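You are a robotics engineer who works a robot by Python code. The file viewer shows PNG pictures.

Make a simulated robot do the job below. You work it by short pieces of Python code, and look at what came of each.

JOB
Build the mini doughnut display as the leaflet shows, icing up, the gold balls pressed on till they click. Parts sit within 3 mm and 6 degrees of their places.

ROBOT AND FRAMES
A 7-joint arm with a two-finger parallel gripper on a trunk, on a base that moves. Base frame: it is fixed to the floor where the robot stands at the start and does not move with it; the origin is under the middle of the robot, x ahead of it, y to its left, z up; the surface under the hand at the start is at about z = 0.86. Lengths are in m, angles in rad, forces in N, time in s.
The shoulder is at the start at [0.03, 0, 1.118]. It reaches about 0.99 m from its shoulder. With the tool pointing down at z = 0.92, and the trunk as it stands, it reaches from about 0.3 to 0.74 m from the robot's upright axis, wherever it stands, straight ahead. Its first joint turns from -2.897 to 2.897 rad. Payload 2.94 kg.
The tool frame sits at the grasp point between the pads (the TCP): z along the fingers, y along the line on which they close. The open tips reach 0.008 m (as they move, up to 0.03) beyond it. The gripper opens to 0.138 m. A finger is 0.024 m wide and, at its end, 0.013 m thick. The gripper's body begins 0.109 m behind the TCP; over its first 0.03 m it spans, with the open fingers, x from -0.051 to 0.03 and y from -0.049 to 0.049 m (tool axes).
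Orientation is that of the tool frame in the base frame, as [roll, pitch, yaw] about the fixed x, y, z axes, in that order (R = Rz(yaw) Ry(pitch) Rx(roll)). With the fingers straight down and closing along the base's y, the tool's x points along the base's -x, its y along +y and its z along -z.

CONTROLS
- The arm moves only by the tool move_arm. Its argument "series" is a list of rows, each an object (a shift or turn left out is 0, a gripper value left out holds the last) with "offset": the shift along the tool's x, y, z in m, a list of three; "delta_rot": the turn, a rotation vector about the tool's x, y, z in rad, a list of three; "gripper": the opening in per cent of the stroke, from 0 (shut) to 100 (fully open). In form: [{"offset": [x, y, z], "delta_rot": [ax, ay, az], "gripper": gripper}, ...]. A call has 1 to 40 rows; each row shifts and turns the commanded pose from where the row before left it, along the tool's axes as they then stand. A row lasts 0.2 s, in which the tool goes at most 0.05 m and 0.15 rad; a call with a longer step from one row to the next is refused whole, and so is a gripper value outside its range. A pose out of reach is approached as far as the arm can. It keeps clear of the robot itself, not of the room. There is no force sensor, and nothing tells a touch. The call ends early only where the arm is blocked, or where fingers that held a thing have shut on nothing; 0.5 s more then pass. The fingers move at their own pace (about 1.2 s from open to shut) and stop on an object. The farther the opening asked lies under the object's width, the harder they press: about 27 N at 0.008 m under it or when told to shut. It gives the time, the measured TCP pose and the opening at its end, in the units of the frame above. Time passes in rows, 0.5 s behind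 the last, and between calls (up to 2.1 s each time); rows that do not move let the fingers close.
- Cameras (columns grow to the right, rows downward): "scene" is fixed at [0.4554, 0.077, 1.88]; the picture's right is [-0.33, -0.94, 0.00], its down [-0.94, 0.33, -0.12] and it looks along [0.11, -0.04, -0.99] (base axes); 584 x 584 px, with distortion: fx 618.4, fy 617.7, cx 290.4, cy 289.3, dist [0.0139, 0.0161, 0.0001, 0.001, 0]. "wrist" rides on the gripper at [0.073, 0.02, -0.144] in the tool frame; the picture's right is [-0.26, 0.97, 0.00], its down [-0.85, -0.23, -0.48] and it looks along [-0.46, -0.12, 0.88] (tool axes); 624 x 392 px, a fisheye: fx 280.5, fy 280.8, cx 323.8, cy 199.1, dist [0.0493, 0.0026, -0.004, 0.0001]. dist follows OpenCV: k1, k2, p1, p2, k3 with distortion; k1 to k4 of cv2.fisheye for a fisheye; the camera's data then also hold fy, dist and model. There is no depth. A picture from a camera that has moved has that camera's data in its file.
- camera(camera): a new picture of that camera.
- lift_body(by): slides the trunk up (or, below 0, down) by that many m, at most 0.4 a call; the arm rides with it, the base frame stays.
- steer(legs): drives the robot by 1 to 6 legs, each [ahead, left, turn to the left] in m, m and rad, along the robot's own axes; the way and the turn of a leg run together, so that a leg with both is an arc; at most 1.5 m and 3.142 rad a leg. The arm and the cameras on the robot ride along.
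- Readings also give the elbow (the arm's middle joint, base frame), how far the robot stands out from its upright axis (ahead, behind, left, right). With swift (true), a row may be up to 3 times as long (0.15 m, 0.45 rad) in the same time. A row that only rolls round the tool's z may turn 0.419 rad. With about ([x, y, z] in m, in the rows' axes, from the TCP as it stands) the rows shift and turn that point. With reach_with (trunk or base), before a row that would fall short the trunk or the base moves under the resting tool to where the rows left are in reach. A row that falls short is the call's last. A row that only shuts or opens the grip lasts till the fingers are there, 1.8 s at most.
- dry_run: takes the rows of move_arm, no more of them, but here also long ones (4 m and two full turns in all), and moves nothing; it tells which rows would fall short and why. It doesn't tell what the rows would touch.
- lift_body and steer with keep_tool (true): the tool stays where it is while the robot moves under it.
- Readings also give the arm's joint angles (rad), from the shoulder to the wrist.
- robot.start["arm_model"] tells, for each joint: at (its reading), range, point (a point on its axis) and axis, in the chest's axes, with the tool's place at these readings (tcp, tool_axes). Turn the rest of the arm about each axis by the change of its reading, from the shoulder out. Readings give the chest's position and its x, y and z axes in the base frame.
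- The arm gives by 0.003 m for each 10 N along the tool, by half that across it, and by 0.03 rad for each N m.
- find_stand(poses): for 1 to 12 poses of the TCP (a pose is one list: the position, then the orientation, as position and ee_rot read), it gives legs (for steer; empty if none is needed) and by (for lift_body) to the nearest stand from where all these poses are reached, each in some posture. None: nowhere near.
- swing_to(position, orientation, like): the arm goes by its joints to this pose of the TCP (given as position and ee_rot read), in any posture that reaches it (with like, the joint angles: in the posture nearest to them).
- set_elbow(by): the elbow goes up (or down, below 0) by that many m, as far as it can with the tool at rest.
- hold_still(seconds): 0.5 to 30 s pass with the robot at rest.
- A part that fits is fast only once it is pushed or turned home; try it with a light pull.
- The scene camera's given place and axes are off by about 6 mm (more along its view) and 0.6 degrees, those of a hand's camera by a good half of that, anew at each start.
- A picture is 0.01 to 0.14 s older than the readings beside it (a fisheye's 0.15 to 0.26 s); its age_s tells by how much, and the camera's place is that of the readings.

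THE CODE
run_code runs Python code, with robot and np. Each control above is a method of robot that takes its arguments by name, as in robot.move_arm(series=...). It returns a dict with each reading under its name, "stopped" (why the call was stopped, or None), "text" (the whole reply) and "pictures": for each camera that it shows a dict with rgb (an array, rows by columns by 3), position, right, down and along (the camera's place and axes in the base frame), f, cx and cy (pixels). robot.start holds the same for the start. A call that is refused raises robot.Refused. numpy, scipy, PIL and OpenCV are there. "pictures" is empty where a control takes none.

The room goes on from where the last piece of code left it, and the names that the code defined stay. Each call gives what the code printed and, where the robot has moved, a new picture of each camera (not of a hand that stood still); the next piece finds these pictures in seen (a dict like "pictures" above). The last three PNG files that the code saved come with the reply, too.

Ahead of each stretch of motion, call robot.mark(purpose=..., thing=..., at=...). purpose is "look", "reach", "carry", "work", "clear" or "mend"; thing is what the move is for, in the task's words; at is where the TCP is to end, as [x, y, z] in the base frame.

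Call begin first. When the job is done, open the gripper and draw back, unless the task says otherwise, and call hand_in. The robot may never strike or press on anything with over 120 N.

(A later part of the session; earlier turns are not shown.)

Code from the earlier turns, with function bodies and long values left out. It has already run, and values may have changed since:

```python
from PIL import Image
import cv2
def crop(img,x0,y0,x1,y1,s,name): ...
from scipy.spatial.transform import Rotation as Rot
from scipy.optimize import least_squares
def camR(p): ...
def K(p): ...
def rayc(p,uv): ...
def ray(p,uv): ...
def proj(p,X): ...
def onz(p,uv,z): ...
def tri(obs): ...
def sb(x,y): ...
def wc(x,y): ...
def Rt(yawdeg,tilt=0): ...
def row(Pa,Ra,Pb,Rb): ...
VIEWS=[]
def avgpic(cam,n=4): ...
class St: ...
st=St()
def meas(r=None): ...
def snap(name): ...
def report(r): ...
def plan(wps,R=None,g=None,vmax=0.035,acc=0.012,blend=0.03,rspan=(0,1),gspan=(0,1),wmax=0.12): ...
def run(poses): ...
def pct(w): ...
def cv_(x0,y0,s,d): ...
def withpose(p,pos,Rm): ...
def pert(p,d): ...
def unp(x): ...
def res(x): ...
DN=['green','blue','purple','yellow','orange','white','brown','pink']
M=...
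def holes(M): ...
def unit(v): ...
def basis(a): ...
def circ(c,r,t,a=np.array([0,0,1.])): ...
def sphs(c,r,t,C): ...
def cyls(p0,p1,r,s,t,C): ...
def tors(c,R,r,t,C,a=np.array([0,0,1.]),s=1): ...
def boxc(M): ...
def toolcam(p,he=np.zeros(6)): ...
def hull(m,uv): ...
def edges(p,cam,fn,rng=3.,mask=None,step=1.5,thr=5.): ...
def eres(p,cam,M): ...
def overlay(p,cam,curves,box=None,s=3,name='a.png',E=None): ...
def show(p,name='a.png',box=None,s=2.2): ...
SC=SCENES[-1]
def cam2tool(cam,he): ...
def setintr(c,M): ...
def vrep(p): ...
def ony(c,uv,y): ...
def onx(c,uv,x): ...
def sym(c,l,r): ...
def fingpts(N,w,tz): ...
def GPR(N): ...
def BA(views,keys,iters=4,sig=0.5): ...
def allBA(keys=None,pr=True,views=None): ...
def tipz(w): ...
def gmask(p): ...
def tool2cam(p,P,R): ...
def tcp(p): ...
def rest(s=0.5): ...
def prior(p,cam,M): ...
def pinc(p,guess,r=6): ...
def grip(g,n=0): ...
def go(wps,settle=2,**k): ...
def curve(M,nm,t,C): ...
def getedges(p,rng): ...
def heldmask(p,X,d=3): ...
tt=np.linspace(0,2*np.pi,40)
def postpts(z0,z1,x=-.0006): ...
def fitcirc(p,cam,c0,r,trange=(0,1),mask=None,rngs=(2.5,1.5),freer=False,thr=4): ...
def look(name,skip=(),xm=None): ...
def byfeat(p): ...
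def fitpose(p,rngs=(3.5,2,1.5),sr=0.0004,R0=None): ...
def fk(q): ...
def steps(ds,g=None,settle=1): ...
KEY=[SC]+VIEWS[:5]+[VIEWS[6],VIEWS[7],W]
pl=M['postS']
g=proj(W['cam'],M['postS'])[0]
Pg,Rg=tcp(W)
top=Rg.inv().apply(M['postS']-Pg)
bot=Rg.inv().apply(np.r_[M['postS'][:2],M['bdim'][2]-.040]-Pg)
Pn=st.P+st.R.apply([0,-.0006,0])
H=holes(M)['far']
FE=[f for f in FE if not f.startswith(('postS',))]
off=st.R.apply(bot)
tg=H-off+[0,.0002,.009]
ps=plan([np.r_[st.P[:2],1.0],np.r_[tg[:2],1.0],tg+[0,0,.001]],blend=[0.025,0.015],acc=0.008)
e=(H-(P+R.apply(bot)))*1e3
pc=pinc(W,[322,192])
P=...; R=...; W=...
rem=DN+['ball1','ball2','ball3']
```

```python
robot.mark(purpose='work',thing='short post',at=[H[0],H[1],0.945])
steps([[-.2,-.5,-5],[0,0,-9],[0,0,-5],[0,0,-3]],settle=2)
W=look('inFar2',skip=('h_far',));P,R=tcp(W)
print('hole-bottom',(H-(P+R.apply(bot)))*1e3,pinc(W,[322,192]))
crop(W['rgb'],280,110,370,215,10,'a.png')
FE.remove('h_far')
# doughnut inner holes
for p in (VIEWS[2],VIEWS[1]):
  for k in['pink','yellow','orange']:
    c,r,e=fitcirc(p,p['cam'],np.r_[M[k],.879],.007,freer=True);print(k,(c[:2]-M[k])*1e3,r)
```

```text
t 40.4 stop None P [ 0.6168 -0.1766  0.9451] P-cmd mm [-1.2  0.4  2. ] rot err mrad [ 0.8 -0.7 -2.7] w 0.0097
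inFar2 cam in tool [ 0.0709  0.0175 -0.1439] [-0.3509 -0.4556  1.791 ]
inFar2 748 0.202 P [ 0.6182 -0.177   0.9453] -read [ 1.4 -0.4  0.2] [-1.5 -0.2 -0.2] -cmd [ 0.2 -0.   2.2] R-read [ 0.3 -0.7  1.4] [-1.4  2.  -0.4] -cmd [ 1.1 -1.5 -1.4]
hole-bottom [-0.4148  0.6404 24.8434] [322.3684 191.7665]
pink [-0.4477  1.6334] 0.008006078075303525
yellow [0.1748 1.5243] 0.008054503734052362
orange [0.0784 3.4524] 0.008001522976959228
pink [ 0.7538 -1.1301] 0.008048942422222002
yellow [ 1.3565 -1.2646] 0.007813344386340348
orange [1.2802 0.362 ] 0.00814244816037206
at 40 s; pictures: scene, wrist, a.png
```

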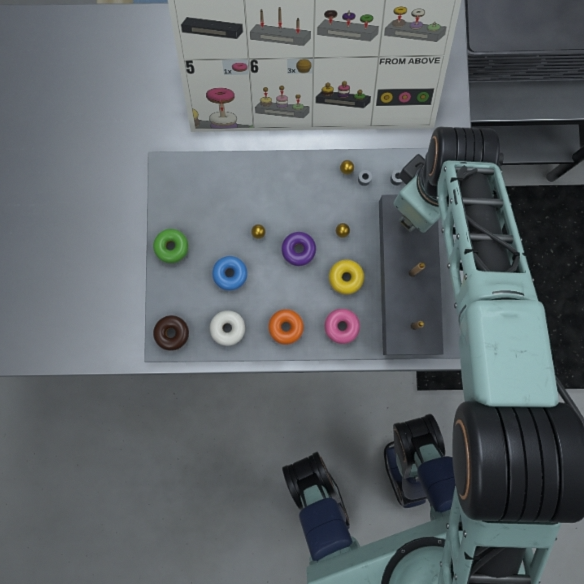

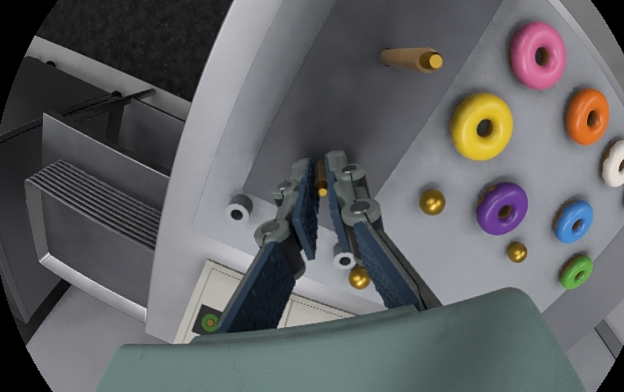

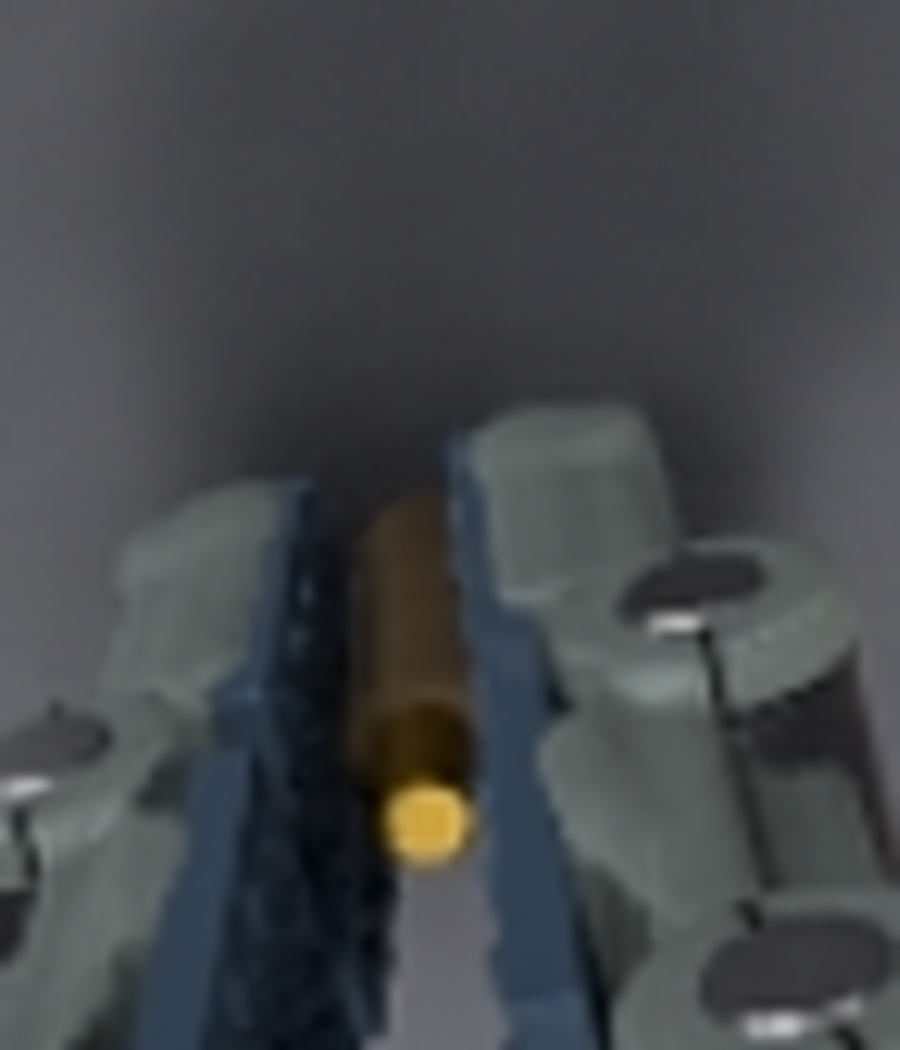

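```python
ZT={'near':M['postM'][2]+.015,'mid':M['postL'][2]+.015,'far':M['postS'][2]+.015}
def pinpos(p,h,r=8):
    X=np.r_[holes(M)[h][:2],ZT[h]];uv=pinc(p,proj(p['cam'],X)[0],r);uv=pinc(p,uv,r);return (onz(p['cam'],uv,ZT[h])[0]-X)*1e3
for p in VIEWS:
    if p['name'] in('overMid','inMid2'): print('near',pinpos(p,'near'))
    if p['name'] in('overFar','inFar2'): print('mid',pinpos(p,'mid',10))
robot.mark(purpose='clear',thing='short post',at=[H[0],H[1],1.0])
run([(st.P+[0,0,.002],st.R,None),(st.P+[0,0,.002],st.R,pct(0.026))])
ZG=0.901
def reachD(k,ztop,b0=0.025):
    tg=np.r_[M[k],ZG];robot.mark(purpose='reach',thing=k+' doughnut',at=list(map(float,tg)))
    go([np.r_[st.P[:2],ztop],np.r_[tg[:2],0.975],tg],g=pct(0.076),gspan=(0.15,0.7),blend=[b0,0.04],acc=0.009,vmax=0.045)
    W=look('at_'+k);P,R=tcp(W);c=R.inv().apply(np.r_[M[k],M['don'][0]]-P);print(k,'in tool',c*1e3)
    return W,c
W,cD=reachD('brown',1.01)
show(W,'a.png');show(W,'b.png',(250,90,410,230),7)
```

```text
near [-0.5044  0.1795  0.    ]
near [-0.5463  0.0344  0.    ]
mid [0.004 0.398 0.   ]
mid [0.1038 0.7208 0.    ]
t 41.1 stop None P [ 0.6174 -0.1775  0.9443] P-cmd mm [-0.6 -0.5 -0.8] rot err mrad [ 1.1 -3.9 -1.7] w 0.0257
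t 45.0 stop None P [0.5792 0.2522 0.9005] P-cmd mm [ 0.3  0.9 -0.5] rot err mrad [-4.2 -1.9  3.3] w 0.0763
at_brown cam in tool [ 0.0717  0.0193 -0.1442] [-0.3475 -0.4537  1.7933]
at_brown 568 0.318 P [0.5788 0.2525 0.9013] -read [-0.4  0.3  0.8] [-1.4 -0.3  0.4] -cmd [-0.1  1.2  0.3] R-read [-0.7  0.8 -1.7] [-1.1  0.4 -1.5] -cmd [-4.9 -1.2  1.6]
brown in tool [ 0.414  -1.0274 21.8067]
at 45 s; pictures: scene, wrist, a.png, b.png
```

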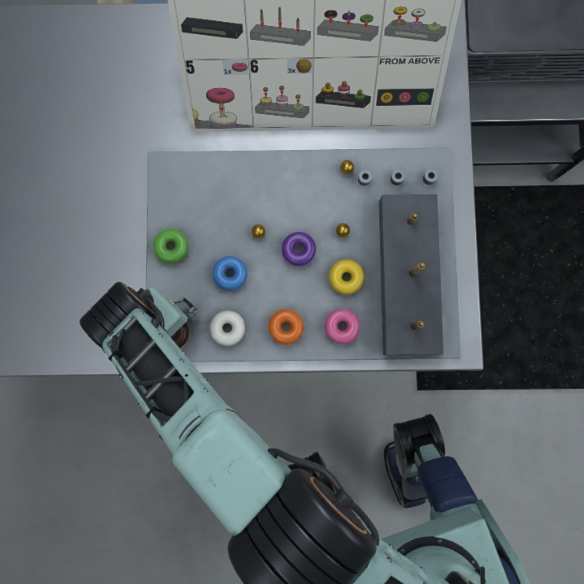

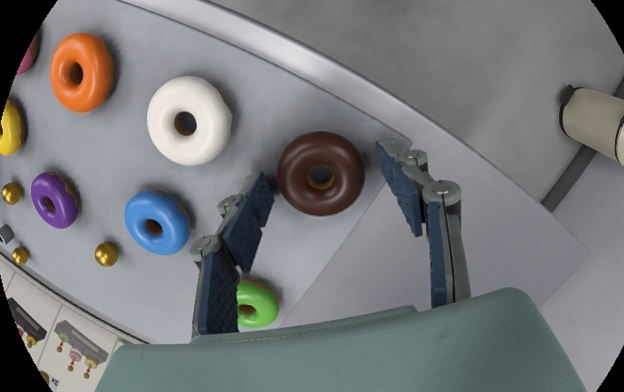

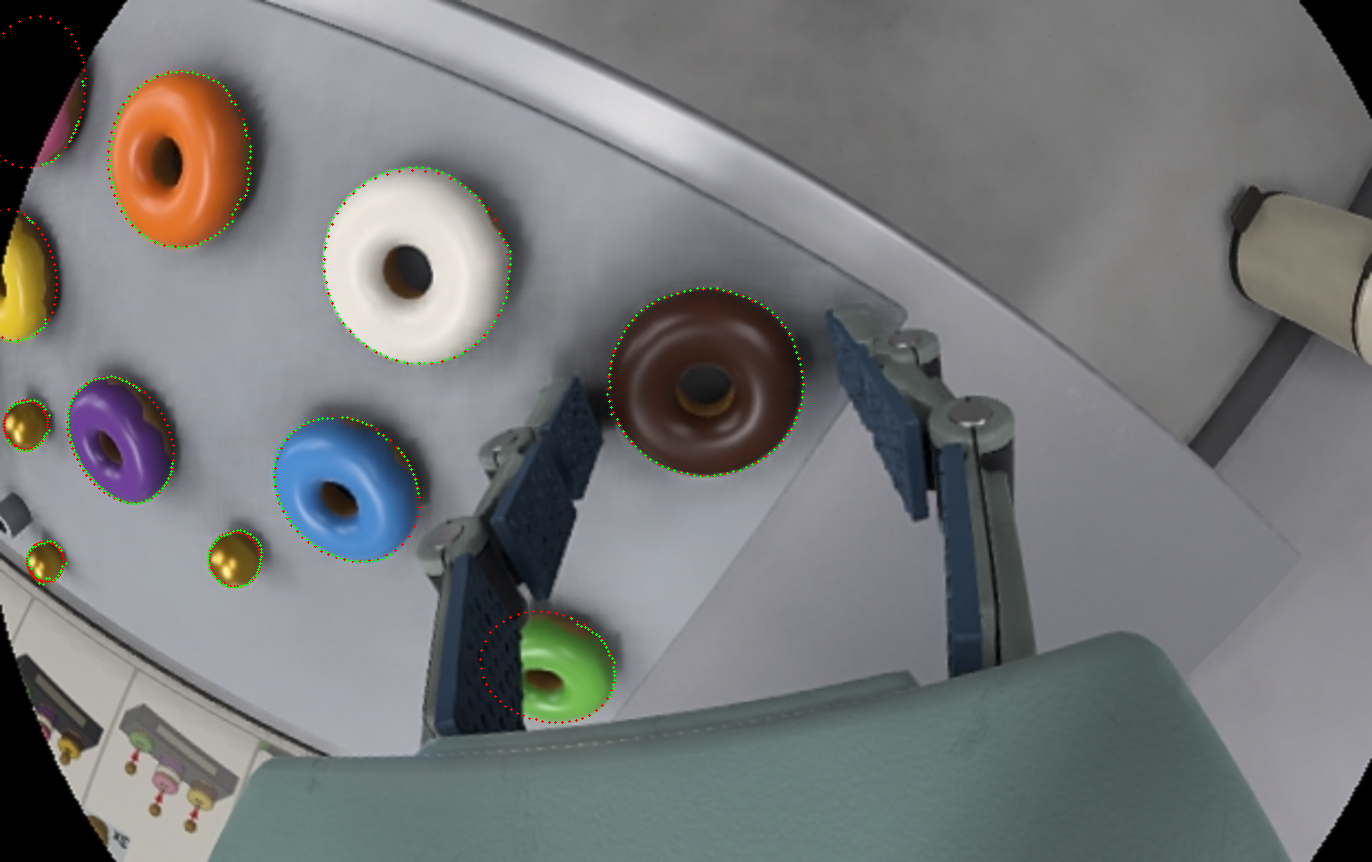

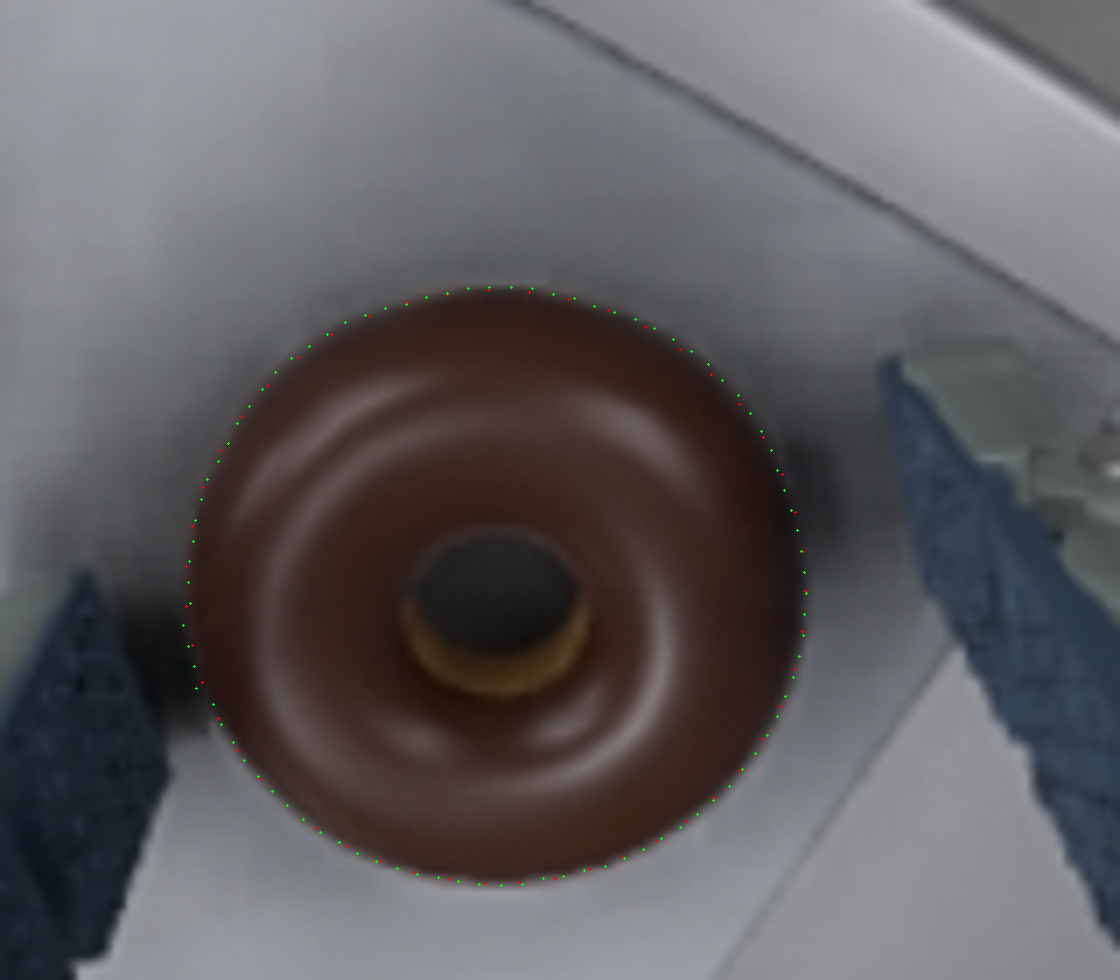

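```python
KEY.append(W)
def inhand(W,c0):
    ct=setintr(toolcam(W,M['he']),M);x=np.array(c0,float);m=gmask(W)
    fn=lambda t,x:tors(x,M['don'][1],M['don'][2],2*np.pi*t,ct['position'])
    for rng in(4,2,1.5):
        e=edges(W,ct,lambda t:fn(t,x),rng,m,1.5,4)
        x=least_squares(lambda y:np.r_[((proj(ct,fn(e[0],y))-e[1])*e[2]).sum(1)/.3,(y[2]-c0[2])/1e-5],x,loss='soft_l1',x_scale=1e-3).x
    xf=least_squares(lambda y:((proj(ct,fn(e[0],y))-e[1])*e[2]).sum(1)/.3,x,loss='soft_l1',x_scale=1e-3).x
    print('in hand',x*1e3,'free z',xf*1e3,len(e[0]))
    overlay(W,ct,[fn(np.linspace(0,1,80),x)],(250,90,410,230),6,'a.png',{'a':e});return x
def carryD(k,h,cD,via=None):
    global FE
    grip(pct(0.051));assert 0.052<st.last['gripper_width']<0.06
    FE=[f for f in FE if f!=k];H=holes(M)[h];c=cD.copy();c[1]=0
    tg=np.r_[H[:2],ZT[h]+.011+.004]-st.R.apply(c)
    robot.mark(purpose='carry',thing=k+' doughnut',at=[float(H[0]),float(H[1]),float(H[2]+.011+.02*len(STK[h])+c[2])])
    zt=tg[2]+.022
    ps=plan([np.r_[st.P[:2],via or zt],np.r_[tg[:2],zt],tg+[0,0,.001]],blend=[0.04,0.018],acc=0.009,vmax=0.04)
    run(ps+[(tg,st.R,None)]*3)
    W=look('over_'+k,xm=np.r_[circ(c+[0,0,.006],.031,tt),circ(c-[0,0,.006],.031,tt)]);P,R=tcp(W);c=inhand(W,c)
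    e=(np.r_[H[:2],0]-(P+R.apply(c)))[:2]*1e3;print('hole - doughnut',e)
    return W,c,e
STK={'near':[],'mid':[],'far':[]}
W,cD,e=carryD('brown','near',cD,via=1.0)
show(W,'b.png')
```

```text
t 45.9 stop None P [0.5791 0.253  0.9008] P-cmd mm [ 0.2  1.7 -0.2] rot err mrad [-4.2 -1.9  3.3] w 0.0529
t 49.9 stop None P [ 0.4578 -0.1224  1.003 ] P-cmd mm [-0.1 -1.3  0.2] rot err mrad [-4.2 -1.9  3.3] w 0.0514
over_brown cam in tool [ 0.0733  0.0195 -0.1429] [-0.3483 -0.4524  1.7937]
over_brown 405 0.15 P [ 0.4573 -0.1223  1.0027] -read [-0.5  0.1 -0.3] [ 0.1 -0.3  0.7] -cmd [-0.7 -1.2 -0. ] R-read [ 1.4  0.4 -0.2] [-0.1 -0.6 -0. ] -cmd [-2.7 -1.5  3. ]
in hand [ 3.2348  0.9904 21.8067] free z [-67.0829 -18.7434 194.204 ] 6
hole - doughnut [3.5986 1.5211]
at 50 s; pictures: scene, wrist, a.png, b.png
```

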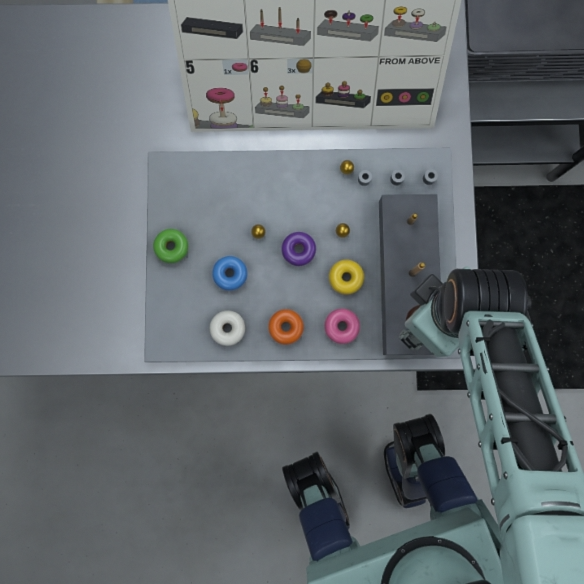

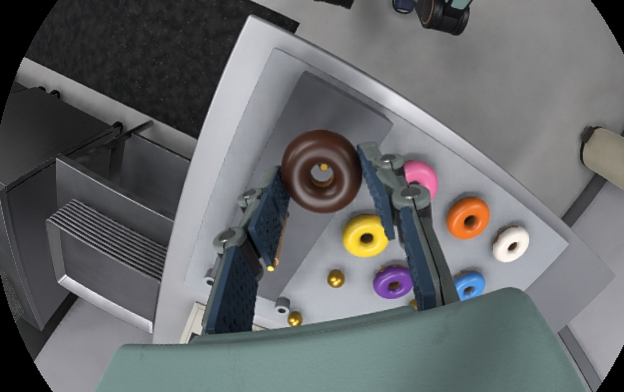

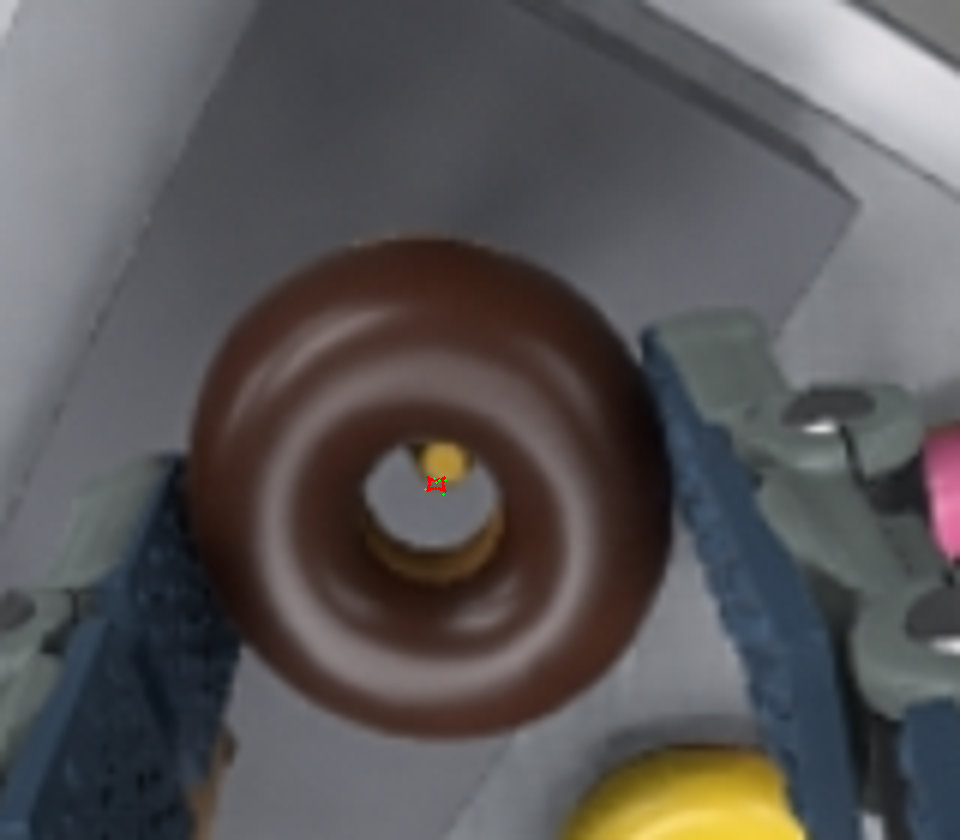

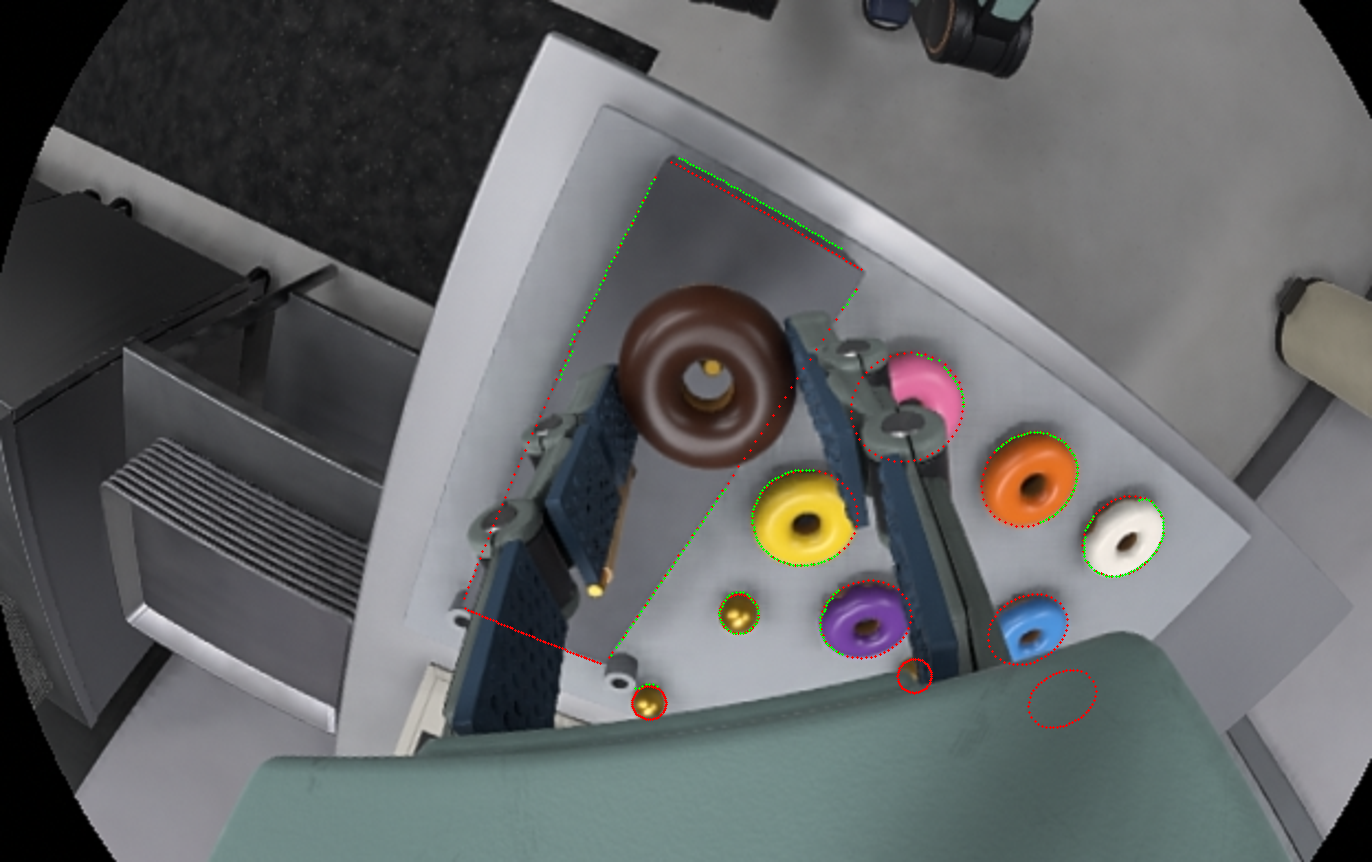

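```python
def inhand(W,c0):
    ct=setintr(toolcam(W,M['he']),M);x=np.array(c0,float);m=gmask(W)
    fn=lambda t,x:tors(x,M['don'][1],M['don'][2],2*np.pi*t,ct['position'],np.array([0,0,-1.]))
    for rng in(4,2,1.5):
        e=edges(W,ct,lambda t:fn(t,x),rng,m,1.5,4)
        x=least_squares(lambda y:np.r_[((proj(ct,fn(e[0],y))-e[1])*e[2]).sum(1)/.3,(y[2]-c0[2])/1e-5],x,loss='soft_l1',x_scale=1e-3).x
    xf=least_squares(lambda y:((proj(ct,fn(e[0],y))-e[1])*e[2]).sum(1)/.3,x,loss='soft_l1',x_scale=1e-3).x
    print('in hand',x*1e3,'free z',xf*1e3,len(e[0]))
    overlay(W,ct,[fn(np.linspace(0,1,80),x),tors(x,.0215,.0135,tt,ct['position'],np.array([0,0,-1.]),-1)],(250,90,410,230),6,'a.png',{'a':e});return x
c0=np.array([.0004,0,.0218])
inhand(VIEWS[-2],c0);import os;os.replace('a.png','b.png');Image.open('b.png').save('b.png')
cD=inhand(W,c0);P,R=tcp(W);H=holes(M)['near'];e=(H-(P+R.apply(cD)))[:2]*1e3;print(e,pinpos(W,'near',5))
```

```text
in hand [ 0.4537 -0.934  21.7981] free z [ 0.6643 -0.8746 21.3104] 90
in hand [ 1.7685 -1.7987 21.8009] free z [ 0.9631 -1.4857 23.8203] 39
[1.0852 3.4215] [-0.0185 -0.0334  0.    ]
at 50 s; pictures: b.png, a.png
```

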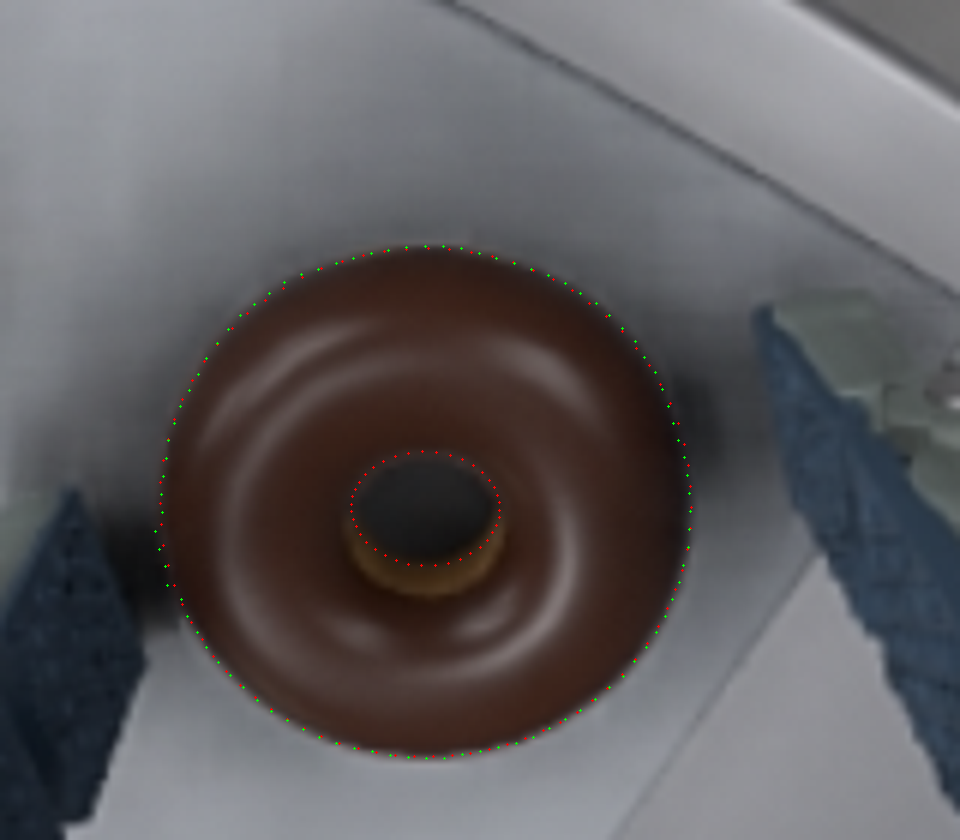

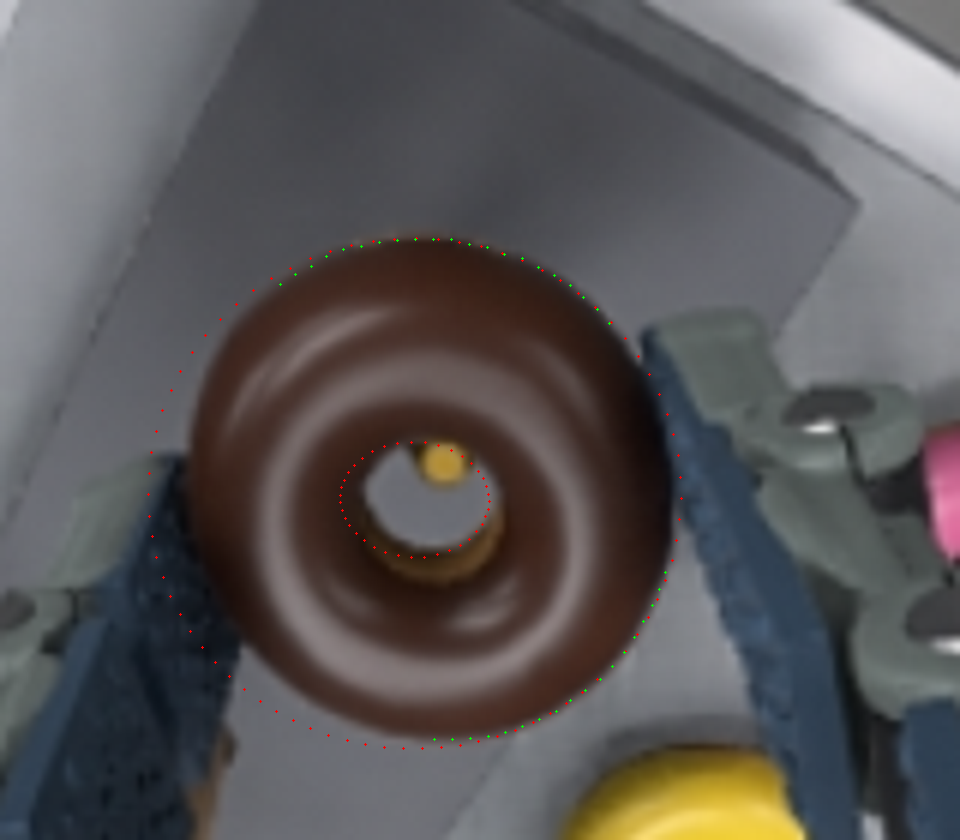

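```python
def inhand(W,c0,name='a.png'):
    ct=setintr(toolcam(W,M['he']),M);x=np.r_[c0,min(W['gw']/.057,1)*.03];m=gmask(W);m=cv2.erode(m,np.ones((5,5),np.uint8))
    def fn(t,x):
        S=np.array([1,x[3]/.03,1]);return x[:3]+S*tors(np.zeros(3),M['don'][1],M['don'][2],2*np.pi*t,(ct['position']-x[:3])/S,np.array([0,0,-1.]))
    for rng in(4,2,1.5):
        e=edges(W,ct,lambda t:fn(t,x),rng,m,1.5,4)
        x=least_squares(lambda y:np.r_[((proj(ct,fn(e[0],y))-e[1])*e[2]).sum(1)/.3,(y[2]-c0[2])/1e-5],x,loss='soft_l1',x_scale=1e-3).x
    xf=least_squares(lambda y:((proj(ct,fn(e[0],y))-e[1])*e[2]).sum(1)/.3,x,loss='soft_l1',x_scale=1e-3).x
    print('in hand',x*1e3,'free z',xf*1e3,len(e[0]))
    overlay(W,ct,[fn(np.linspace(0,1,80),x)],(250,90,410,230),6,name,{'a':e});return x[:3]
inhand(W,c0,'b.png')
def lowerD(k,h,d,z,c0):
    H=holes(M)[h];tg=np.r_[st.P[:2]+np.array(d)*1e-3,z]
    go([np.r_[tg[:2],st.P[2]-.004],tg],blend=0.002,acc=0.005,vmax=0.016)
    W=look('down_'+k,xm=np.r_[circ(c0+[0,0,.006+.02*len(STK[h])],.031,tt),circ(c0-[0,0,.006],.031,tt)]);P,R=tcp(W);c=inhand(W,c0)
    e=(H-(P+R.apply(c)))*1e3;print('hole - doughnut',e,'pin',pinpos(W,h,6));return W,e
W,e=lowerD('brown','near',[.9,1.0],0.9418,c0)
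```

```text
in hand [ 1.932   0.2088 21.8018 27.0844] free z [ 1.0638 -0.0623 23.7777 27.6522] 66
t 51.8 stop None P [ 0.4589 -0.1198  0.9427] P-cmd mm [0.1 0.3 0.9] rot err mrad [-4.2 -1.9  3.3] w 0.0514
down_brown cam in tool [ 0.0731  0.0185 -0.1429] [-0.3504 -0.4524  1.7941]
down_brown 440 0.217 P [ 0.459  -0.1202  0.942 ] -read [ 0.1 -0.4 -0.7] [-0.1 -0.1  0.2] -cmd [ 0.1 -0.1  0.2] R-read [ 1.1 -2.1 -0.2] [-2.1 -2.3  0.3] -cmd [-3.  -4.   3.1]
in hand [ 1.6085  0.256  21.8017 26.6052] free z [ 0.7511 -0.0424 23.9852 27.2266] 69
hole - doughnut [  0.0873  -0.5719 -11.7343] pin [-0.3878  0.0507  0.    ]
at 52 s; pictures: scene, wrist, b.png, a.png
```

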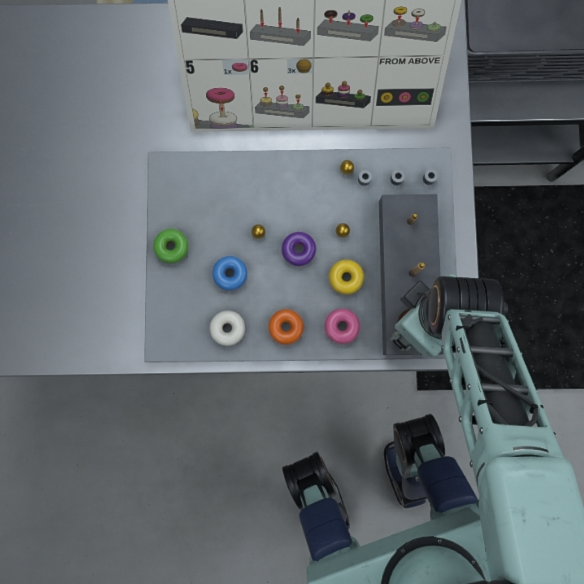

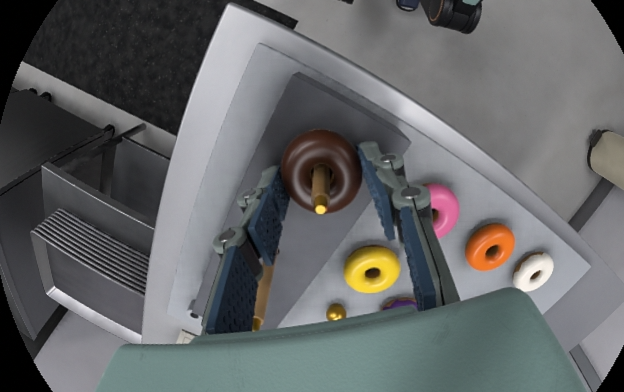

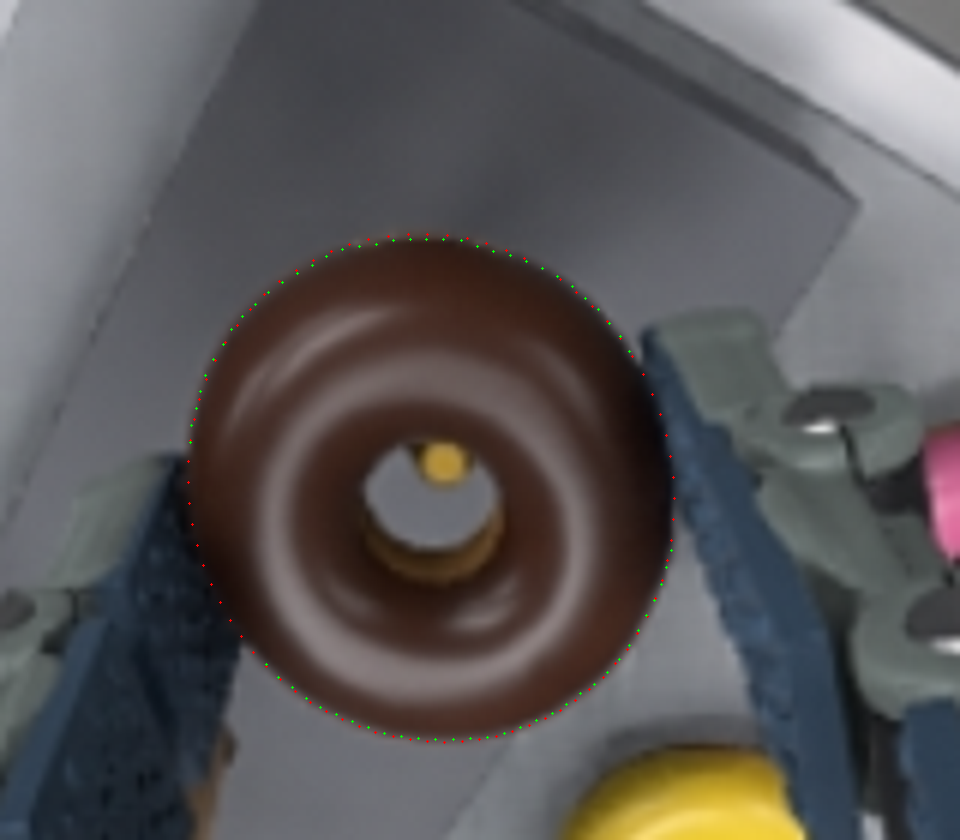

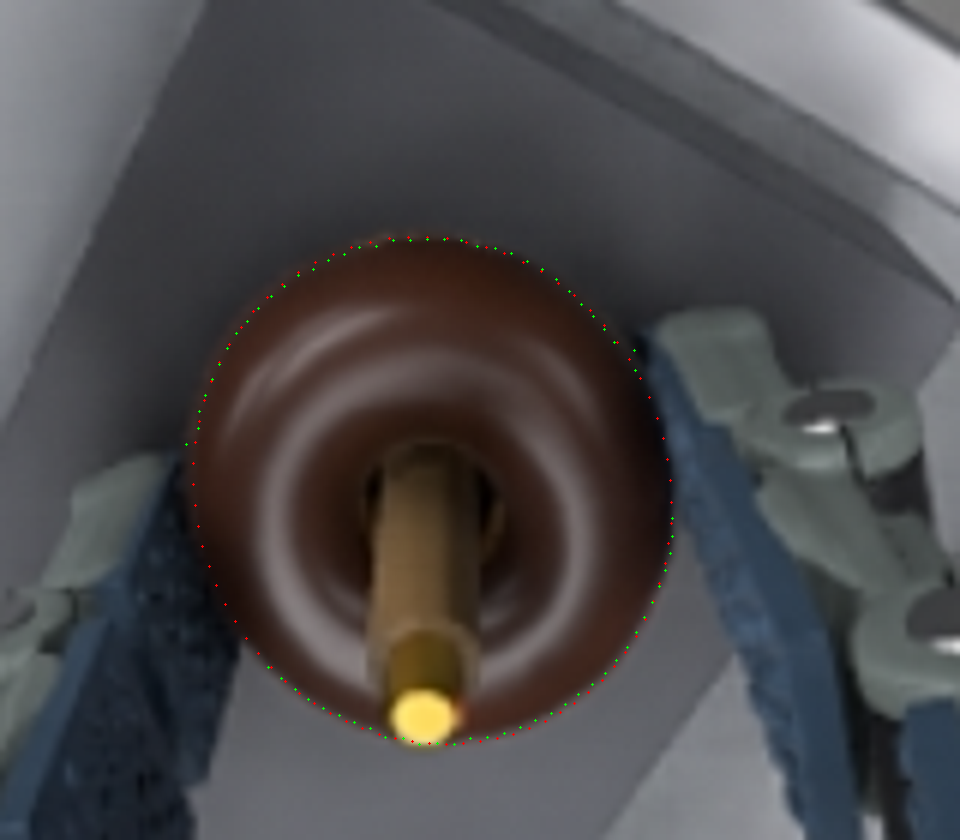

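```python
def reachD(k,ztop,z2=0.975,b0=0.025,R=None):
    tg=np.r_[M[k],ZG];robot.mark(purpose='reach',thing=k+' doughnut',at=list(map(float,tg)))
    go([np.r_[st.P[:2],ztop],np.r_[tg[:2],z2],tg],R=R,rspan=(.25,.75),blend=[b0,0.045],acc=0.009,vmax=0.045)
    W=look('at_'+k);P,R=tcp(W);c=R.inv().apply(np.r_[M[k],M['don'][0]]-P);print(k,'in tool',c*1e3)
    return W,c
def releaseD(k,h):
    robot.mark(purpose='clear',thing=k+' doughnut',at=[float(st.P[0]),float(st.P[1]),1.04])
    grip(pct(0.072));STK[h].append(k)
def stackmask(p):
    m=np.zeros(p['rgb'].shape[:2],np.uint8)
    for h,H in holes(M).items():
        hull(m,proj(p['cam'],np.r_[circ(H,.006,tt),circ(np.r_[H[:2],ZT[h]],.006,tt)]))
        if STK[h]: hull(m,proj(p['cam'],np.r_[circ(H+[0,0,.004],.031,tt),circ(H+[0,0,.02*len(STK[h])-.003],.031,tt)]))
    return cv2.dilate(m,np.ones((7,7),np.uint8))
def look(name,skip=(),xm=None):
    p=snap(name);p['feats']=[f for f in FE if not f.startswith(tuple(skip))] if skip else list(FE)
    P2,R2=cam2tool(p,M['gv']);p['cam']=tool2cam(p,(p['tp']+P2)/2,Rot.concatenate([p['tR'],R2]).mean())
    p['xmask']=stackmask(p)
    if xm is not None: p['xmask']|=heldmask(p,xm)
    fitpose(p,(3.5,2,1.5));vrep(p);return p
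def fitdon(p,cam,X,free=False,mask=None):
    x=np.r_[X,M['don'][1]];fn=lambda t,x:tors(x[:3],x[3],M['don'][2],2*np.pi*t,cam['position'])
    for rng in(2.5,1.5):
        e=edges(p,cam,lambda t:fn(t,x),rng,mask,1.2,3)
        x=least_squares(lambda y:np.r_[((proj(cam,fn(e[0],y))-e[1])*e[2]).sum(1)/.25,(y[2]-X[2])/1e-5],x,loss='cauchy',x_scale=1e-3).x
    return np.round((x[:2]-X[:2])*1e3,2),round((x[3]+M['don'][2])*2e3,1),len(e[0])
def scenecheck():
    p=avgpic('scene',4)
    for h,H in holes(M).items():
        if STK[h]: print('scene:',h,STK[h][-1],fitdon(p,SC['cam'],H+[0,0,.011+.02*(len(STK[h])-1)]))
    crop(p['rgb'],360,185,470,365,6,'c.png');return p
releaseD('brown','near')
W,cD=reachD('purple',1.045,1.025)
scenecheck();show(W,'a.png')
```

```text
t 52.6 stop None P [ 0.4589 -0.1198  0.9427] P-cmd mm [0.1 0.3 0.9] rot err mrad [-4.2 -1.9  3.3] w 0.0724
t 56.1 stop None P [0.6396 0.0076 0.9003] P-cmd mm [-1.5  0.2 -0.7] rot err mrad [-4.2 -1.9  3.3] w 0.0724
at_purple cam in tool [ 0.0716  0.0188 -0.1434] [-0.3479 -0.4525  1.7931]
at_purple 724 0.211 P [0.6395 0.0072 0.9012] -read [-0.1 -0.4  0.9] [-1.3 -0.8  1.3] -cmd [-1.6 -0.2  0.2] R-read [ 0.8  1.5 -0.8] [-0.2  0.4 -1.1] -cmd [-3.3 -0.4  2.5]
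purple in tool [-1.5571 -0.3898 21.6588]
scene: near brown (array([-0.12,  0.21]), np.float64(57.3), 87)
at 56 s; pictures: scene, wrist, c.png, a.png
```

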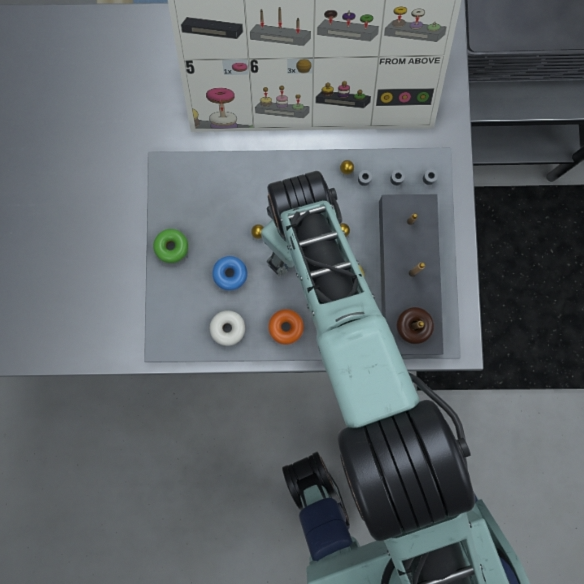

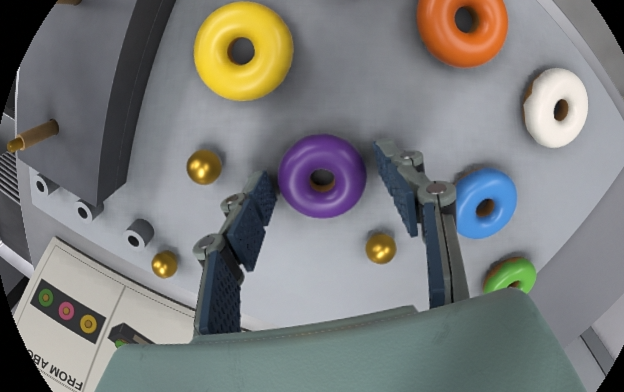

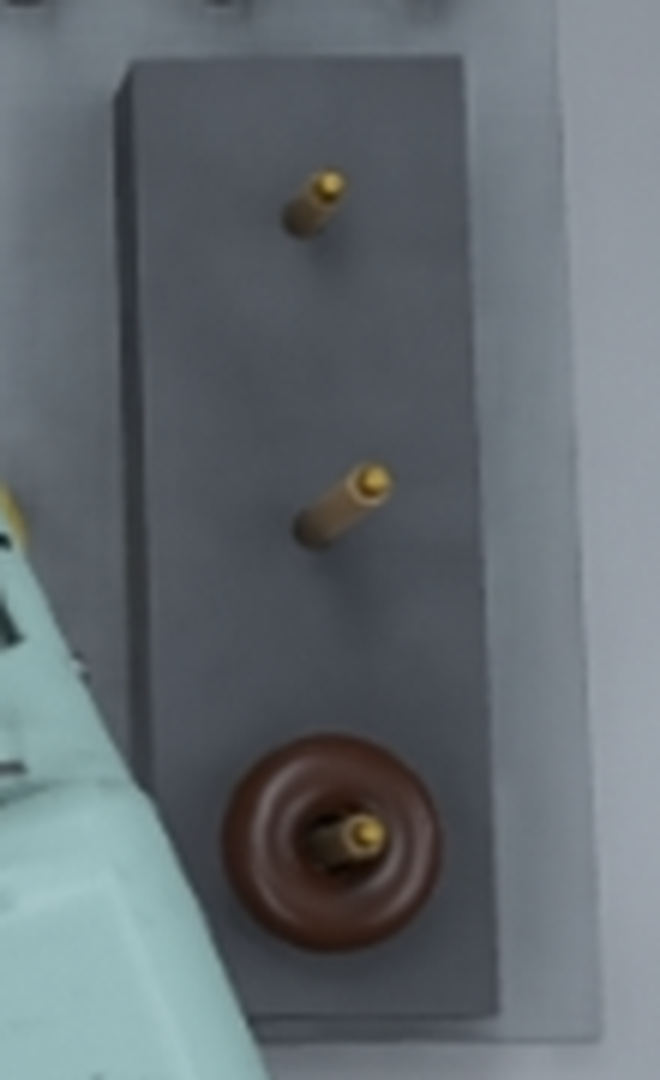

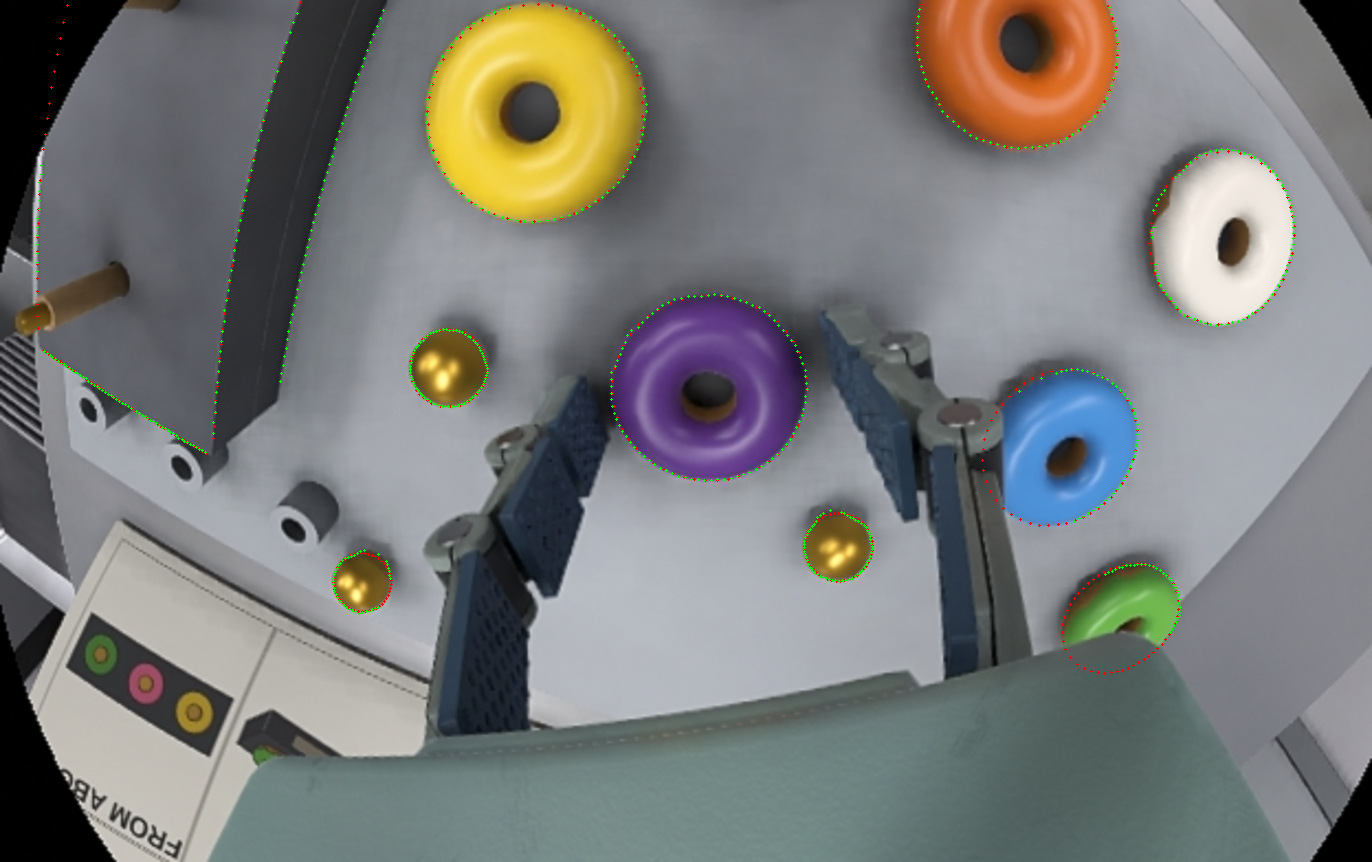

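```python
KEY.append(W)
def carryD(k,h,cD,via=None,R=None):
    global FE
    grip(pct(0.0525));assert 0.051<st.last['gripper_width']<0.06
    FE=[f for f in FE if f!=k];H=holes(M)[h];c=cD.copy();c[1]=0;R=R or st.R
    tg=np.r_[H[:2],ZT[h]+.011+.005]-R.apply(c)+[0,.0003,0]
    robot.mark(purpose='carry',thing=k+' doughnut',at=[float(H[0]),float(H[1]),float(H[2]+.011+.02*len(STK[h])+c[2])])
    zt=tg[2]+.02
    ps=plan([np.r_[st.P[:2],via or zt],np.r_[tg[:2],zt],tg+[0,0,.001]],R=R,rspan=(.2,.8),blend=[0.04,0.018],acc=0.009,vmax=0.04)
    run(ps+[(tg,R,None)]*2)
    W=look('over_'+k,xm=np.r_[circ(c+[0,0,.006],.031,tt),circ(c-[0,0,.006],.031,tt)]);P,R=tcp(W);c[2]+=.001;c=inhand(W,c)
    e=(np.r_[H[:2],0]-(P+R.apply(c)))[:2]*1e3;print('hole - doughnut',e,'pin',pinpos(W,h,5))
    return W,c,e
W,cD,e=carryD('purple','mid',cD,via=1.02)
```

```text
t 56.9 stop None P [0.6397 0.0077 0.9004] P-cmd mm [-1.4  0.3 -0.6] rot err mrad [-4.2 -1.9  3.3] w 0.0538
t 60.0 stop None P [ 0.5365 -0.1494  1.0227] P-cmd mm [ 0.  -0.2  0.3] rot err mrad [-4.2 -1.9  3.3] w 0.0527
over_purple cam in tool [ 0.0726  0.0194 -0.1423] [-0.3486 -0.453   1.7919]
over_purple 590 0.155 P [ 0.5359 -0.1486  1.0211] -read [-0.6  0.8 -1.6] [-0.8  0.2 -0.1] -cmd [-0.5  0.6 -1.3] R-read [ 1.2  0.5 -0.3] [ 0.   0.2 -1.7] -cmd [-3.  -1.5  3. ]
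in hand [-1.4963  0.0209 22.6579 28.4967] free z [-1.1458  0.1357 21.7988 28.2315] 66
hole - doughnut [ 0.5616 -0.8297] pin [1.5114 0.0638 0.    ]
at 60 s; pictures: scene, wrist, a.png
```

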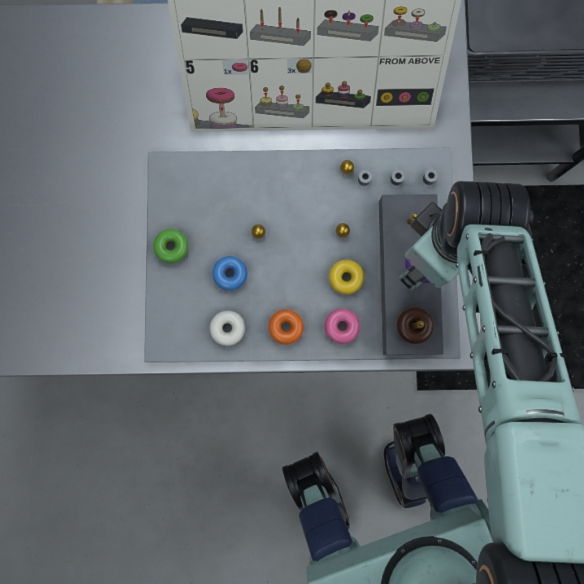

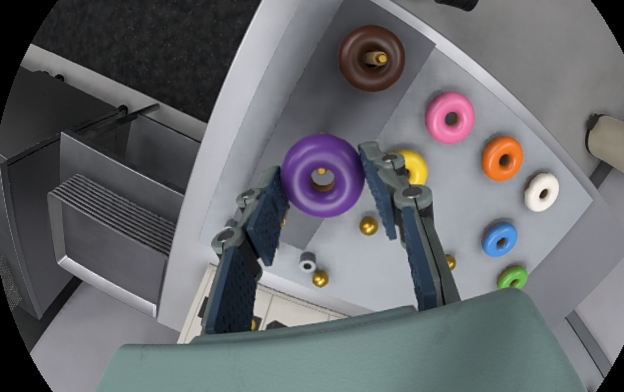

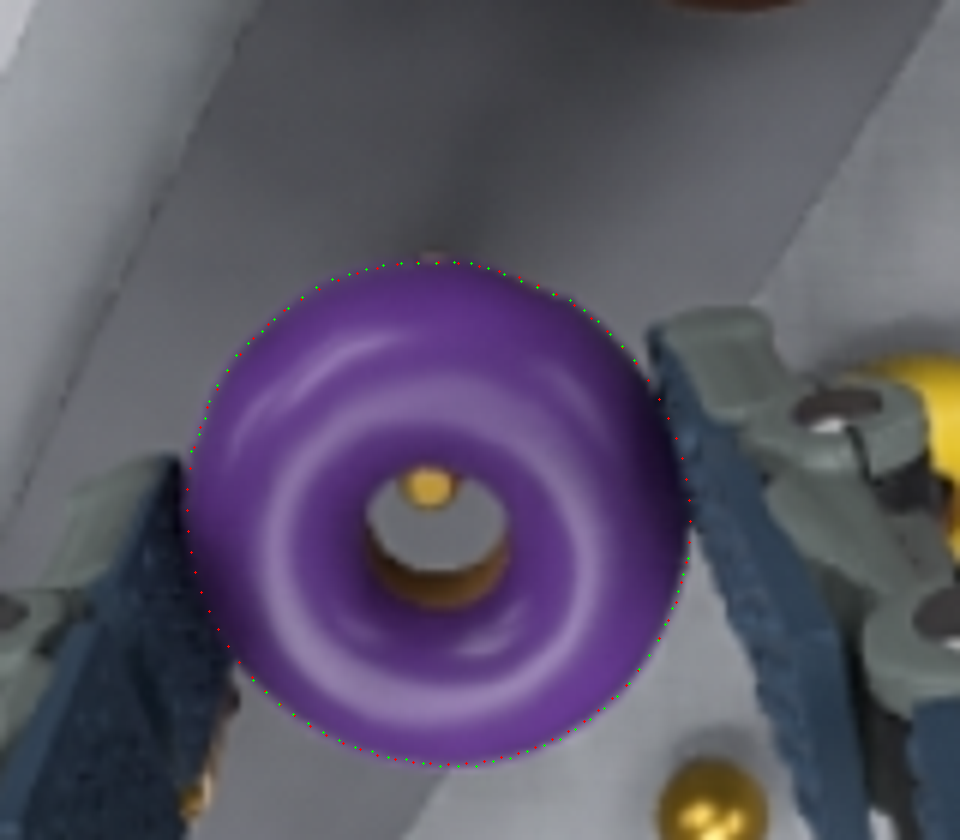

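```python
W,e=lowerD('purple','mid',[.4,-.4],0.9418,cD)
```

```text
t 62.1 stop None P [ 0.5383 -0.1485  0.9416] P-cmd mm [ 1.4  1.1 -0.2] rot err mrad [-4.2 -1.9  3.3] w 0.0527
down_purple cam in tool [ 0.0727  0.0192 -0.1443] [-0.3497 -0.4533  1.7929]
down_purple 536 0.156 P [ 0.5376 -0.1487  0.9423] -read [-0.7 -0.2  0.7] [-1.  -0.6  0.1] -cmd [0.7 0.8 0.5] R-read [ 1.1  0.4 -0.3] [-1.   0.6 -0.8] -cmd [-3.  -1.6  3. ]
in hand [-1.3023 -0.1316 22.6574 28.6592] free z [-1.0392 -0.0637 22.0218 28.4628] 59
hole - doughnut [ -0.9766  -0.4544 -11.1726] pin [ 2.5134 -0.0694  0.    ]
at 62 s; pictures: scene, wrist, a.png
```

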